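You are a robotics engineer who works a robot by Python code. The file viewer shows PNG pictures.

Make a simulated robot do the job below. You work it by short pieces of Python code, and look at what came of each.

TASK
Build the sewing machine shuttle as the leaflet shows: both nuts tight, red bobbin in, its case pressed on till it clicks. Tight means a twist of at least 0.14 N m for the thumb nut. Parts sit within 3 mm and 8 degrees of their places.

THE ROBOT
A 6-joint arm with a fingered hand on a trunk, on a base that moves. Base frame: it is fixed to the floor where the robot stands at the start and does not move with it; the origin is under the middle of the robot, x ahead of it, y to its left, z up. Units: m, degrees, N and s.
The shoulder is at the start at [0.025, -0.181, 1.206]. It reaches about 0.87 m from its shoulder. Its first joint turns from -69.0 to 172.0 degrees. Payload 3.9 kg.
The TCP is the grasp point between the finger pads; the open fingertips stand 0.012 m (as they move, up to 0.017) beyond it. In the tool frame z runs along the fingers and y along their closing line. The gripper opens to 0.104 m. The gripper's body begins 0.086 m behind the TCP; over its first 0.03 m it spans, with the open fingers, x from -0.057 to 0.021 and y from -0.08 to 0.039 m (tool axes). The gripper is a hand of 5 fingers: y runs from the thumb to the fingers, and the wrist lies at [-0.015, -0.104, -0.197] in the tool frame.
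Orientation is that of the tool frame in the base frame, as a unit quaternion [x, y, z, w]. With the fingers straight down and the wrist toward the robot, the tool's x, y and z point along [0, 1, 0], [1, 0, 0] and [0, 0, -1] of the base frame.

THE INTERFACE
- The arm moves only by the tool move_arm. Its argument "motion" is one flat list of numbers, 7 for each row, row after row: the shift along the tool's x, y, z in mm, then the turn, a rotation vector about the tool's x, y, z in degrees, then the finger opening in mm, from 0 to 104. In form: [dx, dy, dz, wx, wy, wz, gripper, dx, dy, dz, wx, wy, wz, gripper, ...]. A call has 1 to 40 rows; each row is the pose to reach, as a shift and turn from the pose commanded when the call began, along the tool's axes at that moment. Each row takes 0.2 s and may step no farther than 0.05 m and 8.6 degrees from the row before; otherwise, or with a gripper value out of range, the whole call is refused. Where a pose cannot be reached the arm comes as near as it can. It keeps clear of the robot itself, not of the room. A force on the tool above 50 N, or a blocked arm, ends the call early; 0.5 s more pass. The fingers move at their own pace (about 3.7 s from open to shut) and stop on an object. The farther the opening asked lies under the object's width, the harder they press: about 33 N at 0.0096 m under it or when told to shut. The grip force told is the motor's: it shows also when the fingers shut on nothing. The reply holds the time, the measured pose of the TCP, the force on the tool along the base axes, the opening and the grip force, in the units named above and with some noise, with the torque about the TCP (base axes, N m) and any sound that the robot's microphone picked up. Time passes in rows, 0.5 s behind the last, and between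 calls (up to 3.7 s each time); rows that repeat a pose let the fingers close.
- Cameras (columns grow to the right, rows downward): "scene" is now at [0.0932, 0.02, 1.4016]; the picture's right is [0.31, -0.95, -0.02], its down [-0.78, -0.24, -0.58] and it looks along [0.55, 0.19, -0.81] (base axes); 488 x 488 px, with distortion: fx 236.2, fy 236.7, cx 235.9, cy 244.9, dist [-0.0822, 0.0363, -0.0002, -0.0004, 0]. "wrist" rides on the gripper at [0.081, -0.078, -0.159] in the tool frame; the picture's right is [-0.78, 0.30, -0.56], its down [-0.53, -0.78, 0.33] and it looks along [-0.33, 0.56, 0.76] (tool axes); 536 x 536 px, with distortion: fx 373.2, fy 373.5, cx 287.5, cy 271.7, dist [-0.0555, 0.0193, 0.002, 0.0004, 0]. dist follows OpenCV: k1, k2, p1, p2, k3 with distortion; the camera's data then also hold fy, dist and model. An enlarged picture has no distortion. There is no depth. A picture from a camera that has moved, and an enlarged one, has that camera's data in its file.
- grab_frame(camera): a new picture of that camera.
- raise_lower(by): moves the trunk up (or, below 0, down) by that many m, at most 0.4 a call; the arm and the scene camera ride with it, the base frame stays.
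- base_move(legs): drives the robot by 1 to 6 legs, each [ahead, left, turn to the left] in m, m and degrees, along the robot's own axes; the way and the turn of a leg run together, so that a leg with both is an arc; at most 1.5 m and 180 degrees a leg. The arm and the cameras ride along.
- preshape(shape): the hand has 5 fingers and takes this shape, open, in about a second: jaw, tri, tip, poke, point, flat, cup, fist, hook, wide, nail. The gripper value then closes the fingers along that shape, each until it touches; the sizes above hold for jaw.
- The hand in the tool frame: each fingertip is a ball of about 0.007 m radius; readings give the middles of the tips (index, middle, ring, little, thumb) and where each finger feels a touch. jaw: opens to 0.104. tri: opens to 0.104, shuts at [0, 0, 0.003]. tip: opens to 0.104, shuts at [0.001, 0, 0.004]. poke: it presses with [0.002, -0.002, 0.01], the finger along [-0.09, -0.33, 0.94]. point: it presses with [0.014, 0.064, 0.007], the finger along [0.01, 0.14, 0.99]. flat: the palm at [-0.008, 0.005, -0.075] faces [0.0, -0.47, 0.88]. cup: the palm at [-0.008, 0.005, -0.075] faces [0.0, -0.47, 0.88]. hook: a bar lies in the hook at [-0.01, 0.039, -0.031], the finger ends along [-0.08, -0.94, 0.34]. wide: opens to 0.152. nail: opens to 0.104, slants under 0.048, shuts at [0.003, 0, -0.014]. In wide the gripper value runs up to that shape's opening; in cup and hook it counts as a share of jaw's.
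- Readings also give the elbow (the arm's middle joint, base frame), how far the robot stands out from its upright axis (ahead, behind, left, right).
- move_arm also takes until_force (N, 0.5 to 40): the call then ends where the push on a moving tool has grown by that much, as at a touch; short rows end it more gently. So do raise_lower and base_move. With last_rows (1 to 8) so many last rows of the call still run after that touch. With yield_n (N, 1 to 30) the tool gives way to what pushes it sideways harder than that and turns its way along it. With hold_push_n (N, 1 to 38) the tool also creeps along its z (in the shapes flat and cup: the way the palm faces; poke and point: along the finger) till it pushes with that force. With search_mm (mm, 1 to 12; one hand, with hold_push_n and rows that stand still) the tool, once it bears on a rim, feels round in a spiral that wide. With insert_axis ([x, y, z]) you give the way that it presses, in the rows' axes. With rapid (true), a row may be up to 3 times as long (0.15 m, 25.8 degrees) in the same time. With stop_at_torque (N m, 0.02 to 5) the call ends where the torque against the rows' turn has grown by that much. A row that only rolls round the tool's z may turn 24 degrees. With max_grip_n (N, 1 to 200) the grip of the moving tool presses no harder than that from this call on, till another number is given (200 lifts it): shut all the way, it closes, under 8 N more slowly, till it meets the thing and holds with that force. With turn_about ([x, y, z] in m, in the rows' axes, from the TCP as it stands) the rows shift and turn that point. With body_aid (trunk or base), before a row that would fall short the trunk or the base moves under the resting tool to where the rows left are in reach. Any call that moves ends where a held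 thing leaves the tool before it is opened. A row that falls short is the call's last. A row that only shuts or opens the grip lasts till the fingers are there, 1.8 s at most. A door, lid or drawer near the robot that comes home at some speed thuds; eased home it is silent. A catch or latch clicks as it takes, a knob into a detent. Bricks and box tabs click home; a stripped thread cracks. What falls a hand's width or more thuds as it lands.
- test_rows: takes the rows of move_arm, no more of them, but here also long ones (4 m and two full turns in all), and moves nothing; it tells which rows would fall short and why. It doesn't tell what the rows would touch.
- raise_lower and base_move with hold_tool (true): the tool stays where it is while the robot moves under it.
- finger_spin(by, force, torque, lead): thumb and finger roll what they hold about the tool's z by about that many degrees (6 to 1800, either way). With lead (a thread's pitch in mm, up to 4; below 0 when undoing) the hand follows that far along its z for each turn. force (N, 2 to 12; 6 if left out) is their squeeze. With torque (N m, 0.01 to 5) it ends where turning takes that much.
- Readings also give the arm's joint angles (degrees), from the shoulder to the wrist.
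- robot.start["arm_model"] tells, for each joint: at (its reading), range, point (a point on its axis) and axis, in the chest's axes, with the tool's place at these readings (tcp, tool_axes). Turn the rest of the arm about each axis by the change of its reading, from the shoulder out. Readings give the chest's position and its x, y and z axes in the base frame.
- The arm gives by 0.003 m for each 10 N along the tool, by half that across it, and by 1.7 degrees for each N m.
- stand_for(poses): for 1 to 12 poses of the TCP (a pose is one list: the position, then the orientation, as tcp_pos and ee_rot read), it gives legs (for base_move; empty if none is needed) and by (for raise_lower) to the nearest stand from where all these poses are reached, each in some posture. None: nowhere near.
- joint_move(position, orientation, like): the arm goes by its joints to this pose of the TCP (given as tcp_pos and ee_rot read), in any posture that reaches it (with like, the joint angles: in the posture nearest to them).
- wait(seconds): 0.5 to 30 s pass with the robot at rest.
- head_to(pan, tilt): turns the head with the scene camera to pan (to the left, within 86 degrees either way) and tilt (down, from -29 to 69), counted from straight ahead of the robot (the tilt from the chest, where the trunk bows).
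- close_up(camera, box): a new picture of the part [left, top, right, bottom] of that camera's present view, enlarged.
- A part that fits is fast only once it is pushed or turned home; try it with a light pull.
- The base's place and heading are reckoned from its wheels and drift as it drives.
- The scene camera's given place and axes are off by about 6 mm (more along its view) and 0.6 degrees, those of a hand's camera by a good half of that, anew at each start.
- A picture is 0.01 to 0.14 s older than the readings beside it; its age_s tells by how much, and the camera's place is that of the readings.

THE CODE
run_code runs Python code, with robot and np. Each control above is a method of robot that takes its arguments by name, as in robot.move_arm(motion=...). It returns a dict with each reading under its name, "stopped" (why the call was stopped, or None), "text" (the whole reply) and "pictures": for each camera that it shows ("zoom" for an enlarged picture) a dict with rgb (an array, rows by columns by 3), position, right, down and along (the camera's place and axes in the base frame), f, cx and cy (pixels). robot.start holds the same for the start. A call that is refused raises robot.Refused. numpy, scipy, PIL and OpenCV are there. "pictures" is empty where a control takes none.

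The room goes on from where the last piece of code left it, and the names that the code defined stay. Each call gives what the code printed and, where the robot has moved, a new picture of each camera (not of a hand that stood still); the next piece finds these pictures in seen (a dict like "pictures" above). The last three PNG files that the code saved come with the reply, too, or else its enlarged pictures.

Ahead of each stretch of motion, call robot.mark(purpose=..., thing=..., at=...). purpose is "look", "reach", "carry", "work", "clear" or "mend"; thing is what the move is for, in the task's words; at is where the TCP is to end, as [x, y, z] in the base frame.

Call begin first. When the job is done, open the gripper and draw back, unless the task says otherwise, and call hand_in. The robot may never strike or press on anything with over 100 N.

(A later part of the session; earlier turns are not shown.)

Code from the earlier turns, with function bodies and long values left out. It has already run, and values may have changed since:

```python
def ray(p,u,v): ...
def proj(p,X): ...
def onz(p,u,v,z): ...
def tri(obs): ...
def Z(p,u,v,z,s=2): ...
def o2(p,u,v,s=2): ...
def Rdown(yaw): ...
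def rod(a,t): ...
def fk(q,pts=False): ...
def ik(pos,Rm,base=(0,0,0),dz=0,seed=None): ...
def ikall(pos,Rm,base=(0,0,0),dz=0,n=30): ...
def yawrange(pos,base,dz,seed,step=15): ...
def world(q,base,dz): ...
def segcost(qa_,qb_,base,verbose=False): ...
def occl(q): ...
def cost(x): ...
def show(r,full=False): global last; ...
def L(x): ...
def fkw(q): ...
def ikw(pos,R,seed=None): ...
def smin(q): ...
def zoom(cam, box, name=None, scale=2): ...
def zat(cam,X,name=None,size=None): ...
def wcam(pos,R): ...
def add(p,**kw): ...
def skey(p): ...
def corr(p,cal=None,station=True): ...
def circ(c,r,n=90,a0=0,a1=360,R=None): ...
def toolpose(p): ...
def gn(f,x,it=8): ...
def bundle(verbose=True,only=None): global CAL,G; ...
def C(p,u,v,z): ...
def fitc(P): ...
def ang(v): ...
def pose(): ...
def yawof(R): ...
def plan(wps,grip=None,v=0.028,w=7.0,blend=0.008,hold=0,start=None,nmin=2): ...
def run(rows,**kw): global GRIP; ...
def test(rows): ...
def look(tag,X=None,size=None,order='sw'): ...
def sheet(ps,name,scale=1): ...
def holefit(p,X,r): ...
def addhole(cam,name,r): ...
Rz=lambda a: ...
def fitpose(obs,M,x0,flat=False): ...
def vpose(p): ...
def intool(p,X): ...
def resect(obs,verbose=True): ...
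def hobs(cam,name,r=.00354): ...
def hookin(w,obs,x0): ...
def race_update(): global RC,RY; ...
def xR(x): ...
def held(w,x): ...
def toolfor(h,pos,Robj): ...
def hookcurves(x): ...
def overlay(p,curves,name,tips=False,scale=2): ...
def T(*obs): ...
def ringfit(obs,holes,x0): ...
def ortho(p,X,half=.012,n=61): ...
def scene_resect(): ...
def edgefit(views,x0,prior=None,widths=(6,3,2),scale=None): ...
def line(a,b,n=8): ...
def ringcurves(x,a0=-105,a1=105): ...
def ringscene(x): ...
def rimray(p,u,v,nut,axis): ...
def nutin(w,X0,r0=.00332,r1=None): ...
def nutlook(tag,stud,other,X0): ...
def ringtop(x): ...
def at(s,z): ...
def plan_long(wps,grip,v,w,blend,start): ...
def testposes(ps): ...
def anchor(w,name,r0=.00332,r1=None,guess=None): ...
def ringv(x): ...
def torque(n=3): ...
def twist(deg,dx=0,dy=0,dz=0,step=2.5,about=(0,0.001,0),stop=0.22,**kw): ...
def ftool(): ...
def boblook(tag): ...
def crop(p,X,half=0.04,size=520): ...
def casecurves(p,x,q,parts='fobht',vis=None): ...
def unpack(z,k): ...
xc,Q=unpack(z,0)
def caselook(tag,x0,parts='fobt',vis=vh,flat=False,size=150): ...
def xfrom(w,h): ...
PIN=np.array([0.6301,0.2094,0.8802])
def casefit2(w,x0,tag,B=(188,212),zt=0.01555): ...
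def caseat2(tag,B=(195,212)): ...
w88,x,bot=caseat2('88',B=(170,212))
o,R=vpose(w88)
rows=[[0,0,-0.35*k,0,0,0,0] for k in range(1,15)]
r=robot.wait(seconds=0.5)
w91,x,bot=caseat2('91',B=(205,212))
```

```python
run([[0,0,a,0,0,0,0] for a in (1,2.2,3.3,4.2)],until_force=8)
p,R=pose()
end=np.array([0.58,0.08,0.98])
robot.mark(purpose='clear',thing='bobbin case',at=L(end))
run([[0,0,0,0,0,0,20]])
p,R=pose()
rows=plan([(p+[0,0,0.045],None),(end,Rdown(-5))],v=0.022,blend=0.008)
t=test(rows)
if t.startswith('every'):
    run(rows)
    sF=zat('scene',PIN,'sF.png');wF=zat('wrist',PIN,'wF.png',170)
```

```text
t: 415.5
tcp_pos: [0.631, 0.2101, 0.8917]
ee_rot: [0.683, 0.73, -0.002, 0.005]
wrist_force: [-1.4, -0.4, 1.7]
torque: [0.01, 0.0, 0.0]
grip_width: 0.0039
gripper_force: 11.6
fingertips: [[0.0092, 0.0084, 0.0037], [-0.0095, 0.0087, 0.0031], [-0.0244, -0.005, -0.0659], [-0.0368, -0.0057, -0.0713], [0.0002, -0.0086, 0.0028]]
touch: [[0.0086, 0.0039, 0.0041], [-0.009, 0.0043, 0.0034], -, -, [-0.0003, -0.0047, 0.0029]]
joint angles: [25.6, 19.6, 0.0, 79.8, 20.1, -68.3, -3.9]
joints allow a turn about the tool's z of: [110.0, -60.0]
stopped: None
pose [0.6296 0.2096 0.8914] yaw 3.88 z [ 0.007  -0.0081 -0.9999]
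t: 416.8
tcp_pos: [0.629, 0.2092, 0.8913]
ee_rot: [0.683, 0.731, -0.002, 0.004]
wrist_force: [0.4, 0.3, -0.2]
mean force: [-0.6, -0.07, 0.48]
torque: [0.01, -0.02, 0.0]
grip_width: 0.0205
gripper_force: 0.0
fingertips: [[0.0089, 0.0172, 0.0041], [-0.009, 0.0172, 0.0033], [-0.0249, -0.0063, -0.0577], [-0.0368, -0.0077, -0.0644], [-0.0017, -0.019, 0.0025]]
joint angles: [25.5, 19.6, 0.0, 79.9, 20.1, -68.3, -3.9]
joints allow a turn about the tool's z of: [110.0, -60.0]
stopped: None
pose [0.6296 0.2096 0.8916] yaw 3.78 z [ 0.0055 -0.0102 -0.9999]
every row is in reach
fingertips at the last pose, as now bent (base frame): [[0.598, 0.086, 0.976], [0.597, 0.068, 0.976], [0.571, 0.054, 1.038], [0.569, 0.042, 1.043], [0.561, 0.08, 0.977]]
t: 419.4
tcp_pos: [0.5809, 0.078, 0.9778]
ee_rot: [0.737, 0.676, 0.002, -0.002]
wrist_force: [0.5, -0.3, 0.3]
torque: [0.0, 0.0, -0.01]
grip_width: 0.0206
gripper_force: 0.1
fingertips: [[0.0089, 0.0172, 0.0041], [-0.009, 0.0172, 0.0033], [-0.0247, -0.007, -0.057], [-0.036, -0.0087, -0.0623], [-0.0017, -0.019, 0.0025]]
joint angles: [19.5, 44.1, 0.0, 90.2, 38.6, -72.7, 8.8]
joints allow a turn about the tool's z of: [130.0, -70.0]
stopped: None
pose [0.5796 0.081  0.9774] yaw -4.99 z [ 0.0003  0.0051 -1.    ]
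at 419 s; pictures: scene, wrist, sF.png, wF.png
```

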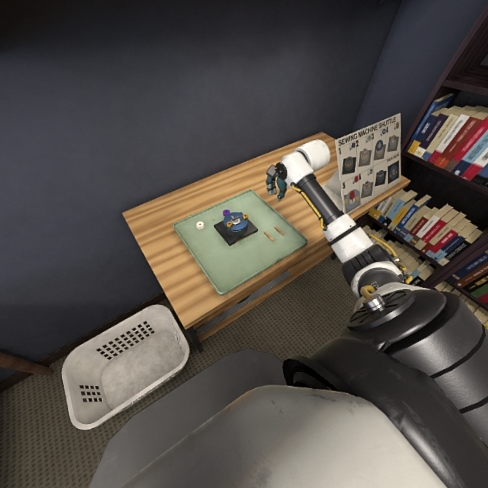

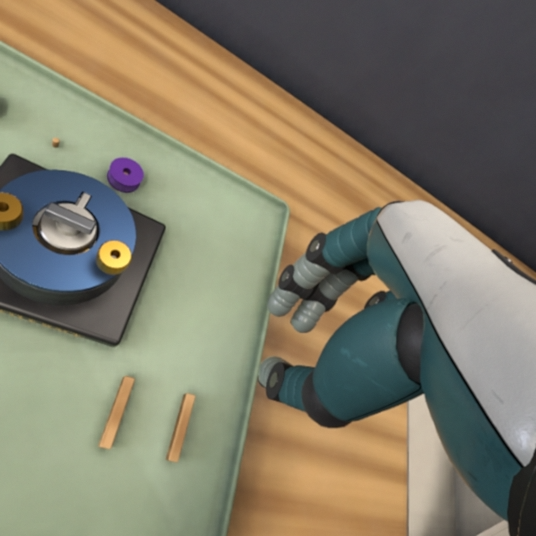

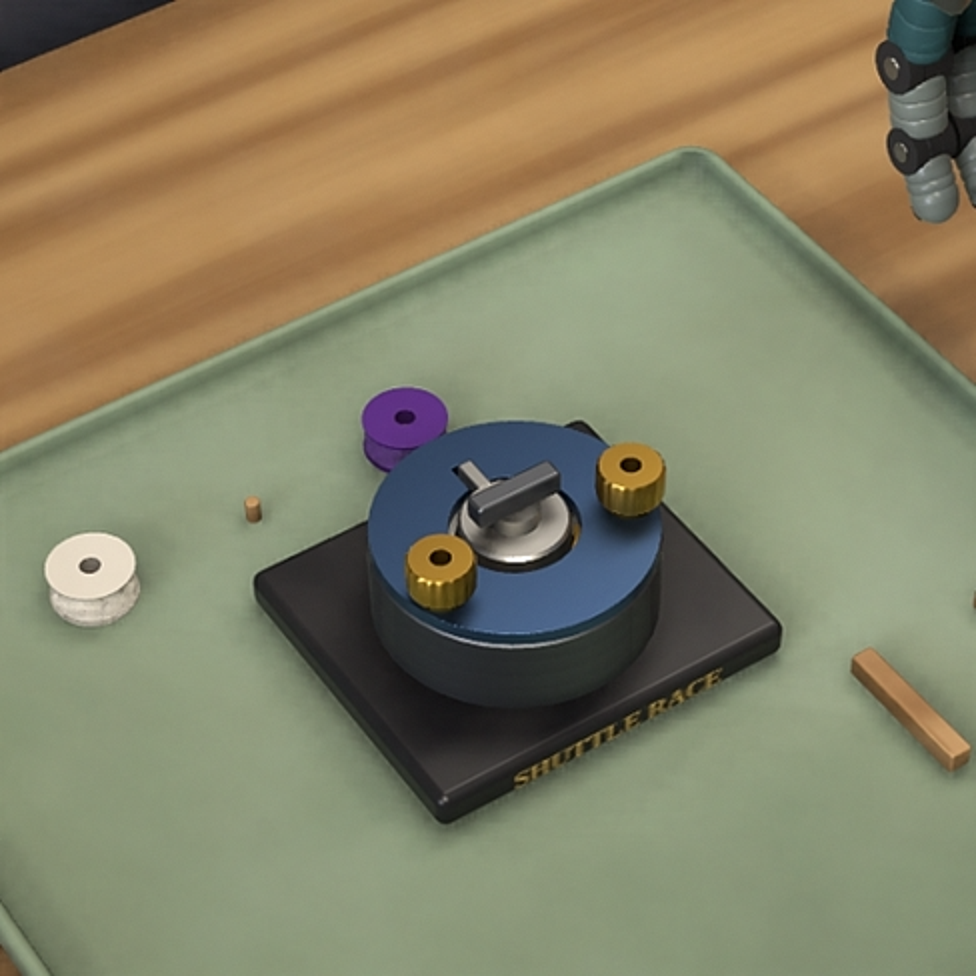

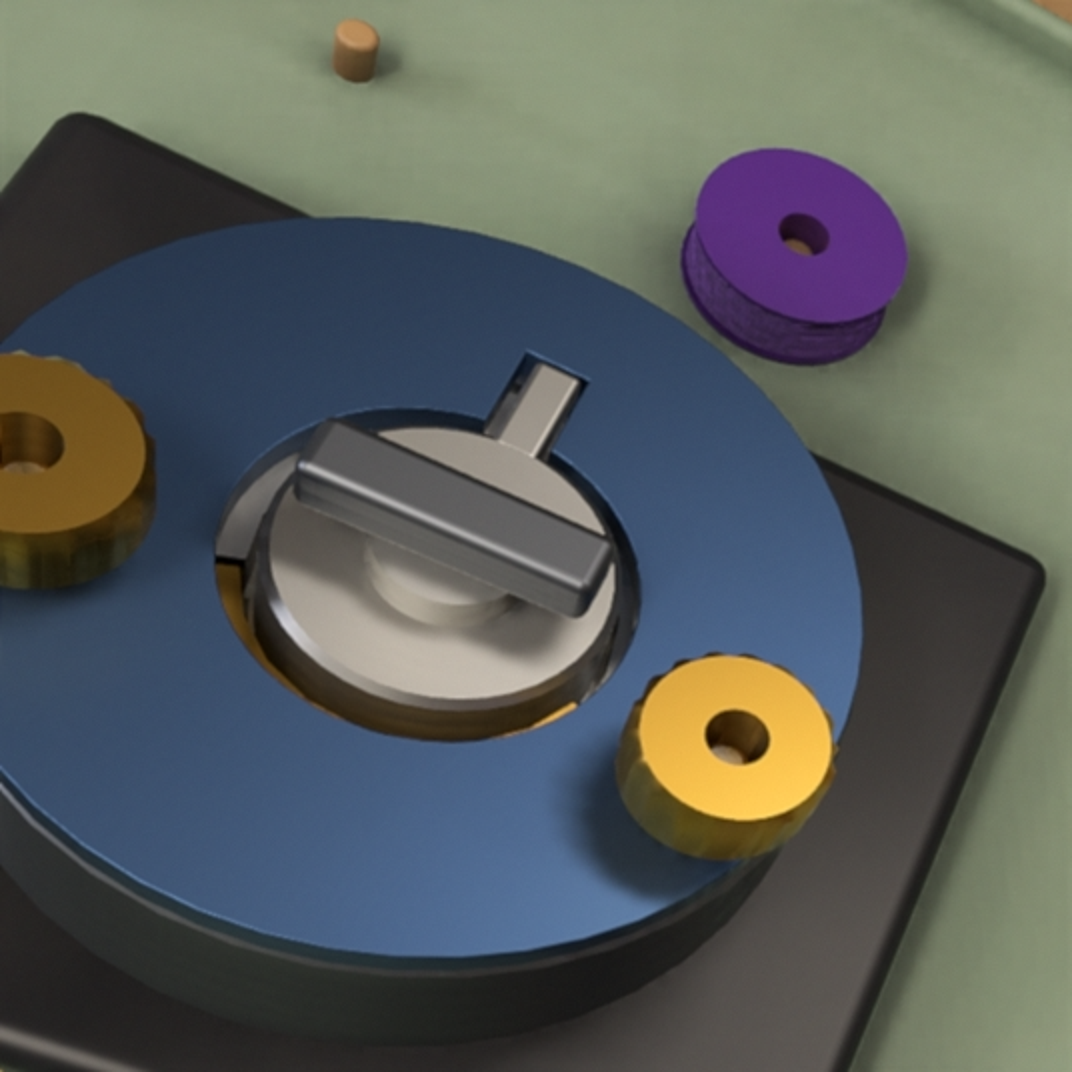

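```python
ob=hobs('wrist','purple')+hobs('wrist','nutR',.00332);resect(ob)
wz=zat('wrist',np.r_[PIN[:2],0.875],None,100)
vF=dict(f=(105,260),o=(130,250),B=(0,1),b=(150,215),te=.3)
def fn(x):
    cv=casecurves(wz,x,Q,'fobh',vF);del cv[2]
    return cv+[x[:3]+xR(x).apply(circ([0,0,0],Q[0],10,12,35)),x[:3]+xR(x).apply(circ([0,0,0],Q[0],10,-40,-12))]
xf=edgefit([(wz,fn)],np.r_[0.6308,0.2091,0.8749,0,0,4.3],widths=(6,3,2,2))
xr=edgefit([(wz,lambda x:[circ(x[:3],.02055,50,110,250),circ(x[:3],.02055,20,-70,-15),circ(x[:3],.02055,10,15,40)])],np.r_[0.6295,0.2094,0.8744],widths=(5,3,2),scale=[.001]*3)
print('case minus ring (mm)',(xf[:3]-xr)*1000)
overlay(wz,fn(xf),'wz.png')
zoom('scene',[325,110,425,215],'leaf.png');
```

```text
resect [ 0.56 -0.22  1.08 -0.66  0.63 -0.02] res [ 0.1  0.6 -0.  -0.5]
edgefit [ 0.6304  0.2086  0.8764  0.0365 -0.1387  3.6919] n 130 med 0.1
edgefit [0.6301 0.2094 0.8732] n 73 med 0.27
case minus ring (mm) [ 0.2664 -0.7968  3.2436]
at 419 s; pictures: wz.png, leaf.png
```

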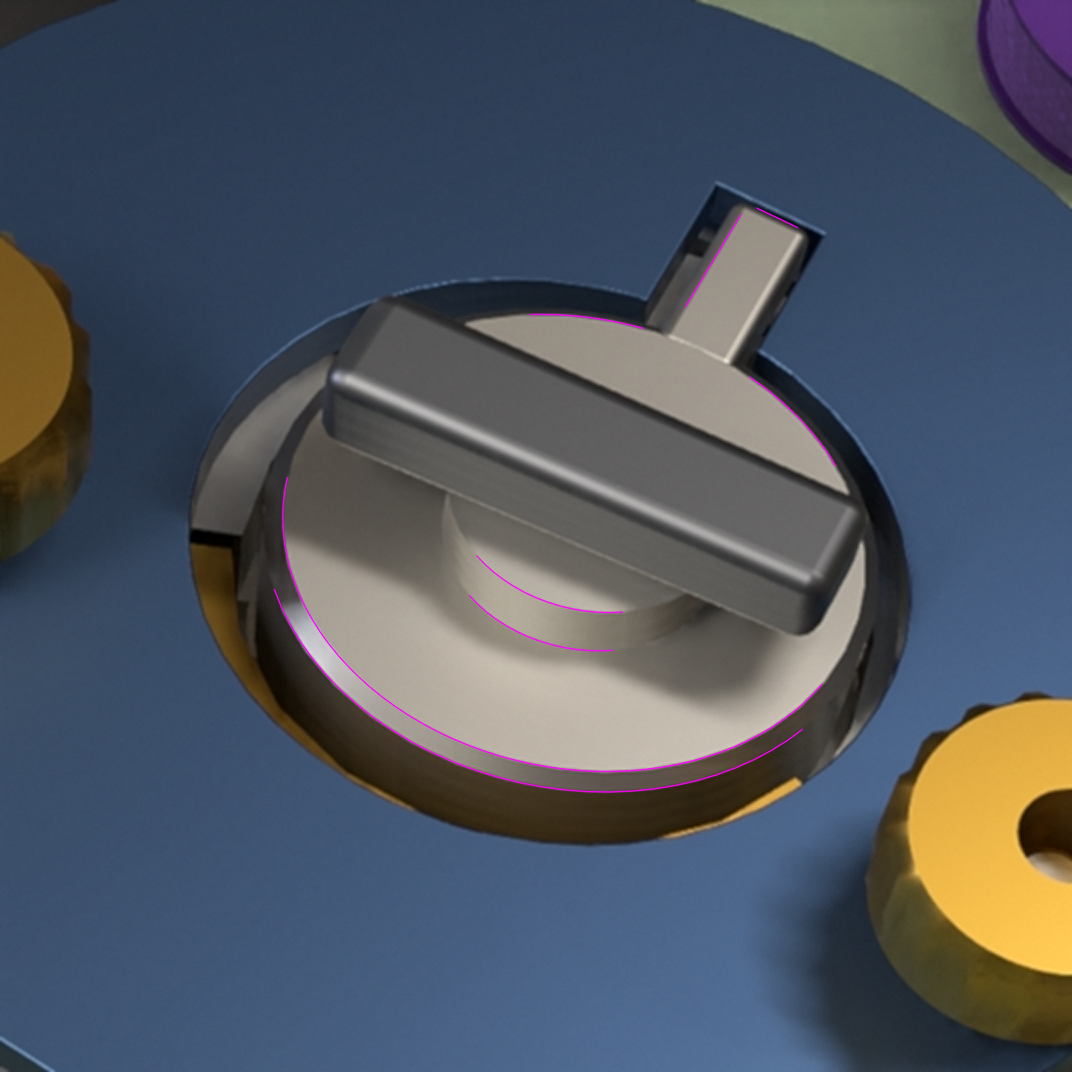

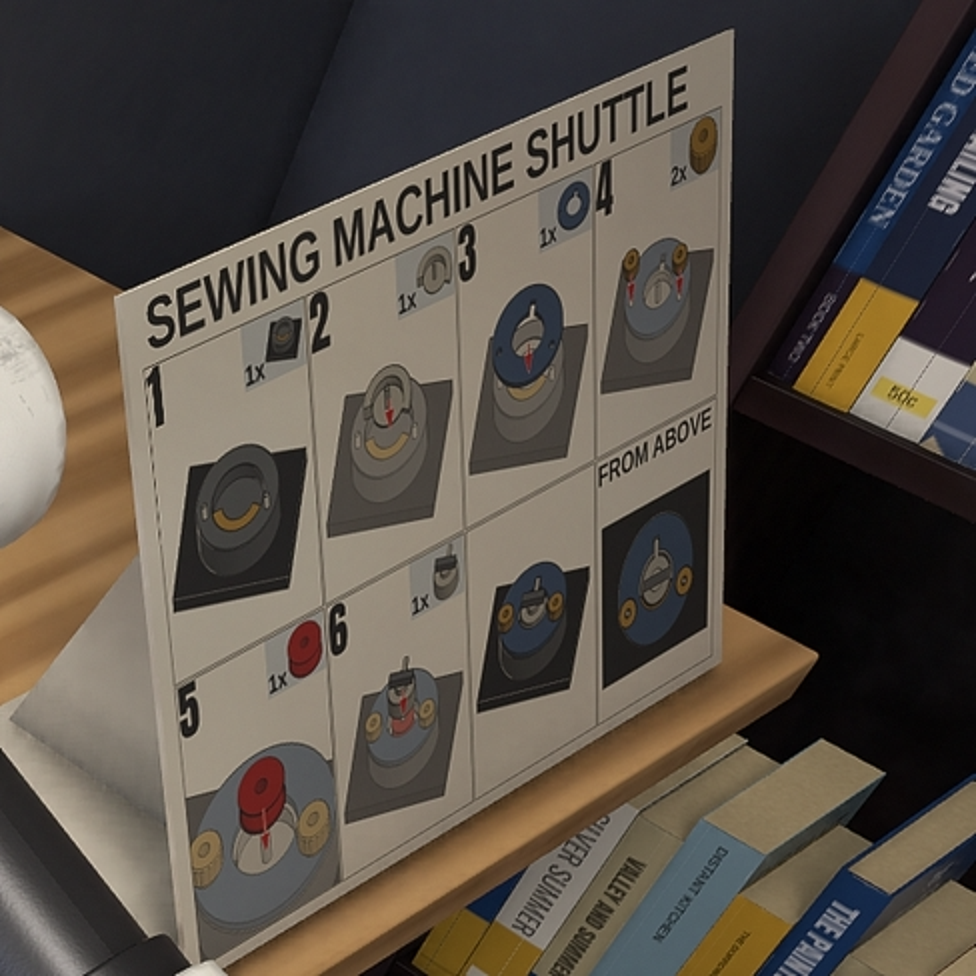

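```python
z0=0.8744
def fitxy(p,fnc,xy): return edgefit([(p,lambda x:fnc(np.r_[x[:2],z0],x[2]))],np.r_[xy,1.0],widths=(5,3,2,2),scale=[.001,.001,.01])
A=[];b=[]
for p,(a0,a1) in [(wz,(105,260)),(sF,(95,255))]:
    fc=lambda c,s:[circ(c,Q[0]*s,50,a0+4,a1+4),circ(c+[0,0,Q[0]-Q[1]],Q[1]*s,40,a0+25,a1-10)]+([circ(c,Q[0]*s,10,16,39),circ(c,Q[0]*s,10,-36,-8)] if p is wz else [])
    cc=edgefit([(p,lambda x:fc(np.r_[x,z0],1.0))],np.array([0.6312,0.2090]),widths=(5,3,2,2) if p is wz else (2,2),scale=[.001]*2)
    fr=lambda c:[circ(c,.02035,60,110,250)]
    rc=edgefit([(p,lambda x:fr(np.r_[x,z0]))],np.array([0.6295,0.2092]),widths=(5,3,2,2) if p is wz else (2,2),scale=[.001]*2)
    d=np.r_[cc,z0]-np.array(corr(p)['position']);k=d[:2]/-d[2]
    print((cc-rc)*1000,k)
    A+=[[1,0,k[0]],[0,1,k[1]]];b+=list((cc-rc)*1000)
print('case minus ring, mm',np.linalg.lstsq(np.array(A),np.array(b),rcond=None)[:2])
print('apparent offset at ring height of the clicked pose seen from here',(np.array([0.6312,0.2090])+0.0005*np.array(A)[:2,2]))
```

```text
edgefit [0.6311 0.2089] n 90 med 0.22
edgefit [0.6294 0.2092] n 51 med 0.31
[ 1.7438 -0.2778] [0.4749 0.15  ]
edgefit [0.6315 0.2082] n 55 med 0.11
edgefit [0.6293 0.2094] n 56 med 0.11
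[ 2.2174 -1.1408] [ 0.8486 -0.4609]
case minus ring, mm (array([ 1.072 , -0.4959,  1.3731]), array([0.0011]))
apparent offset at ring height of the clicked pose seen from here [0.6314 0.2091]
at 419 s; pictures: none, as the robot has not moved
```

Request:
hand_in()

```text
Handed in.
```

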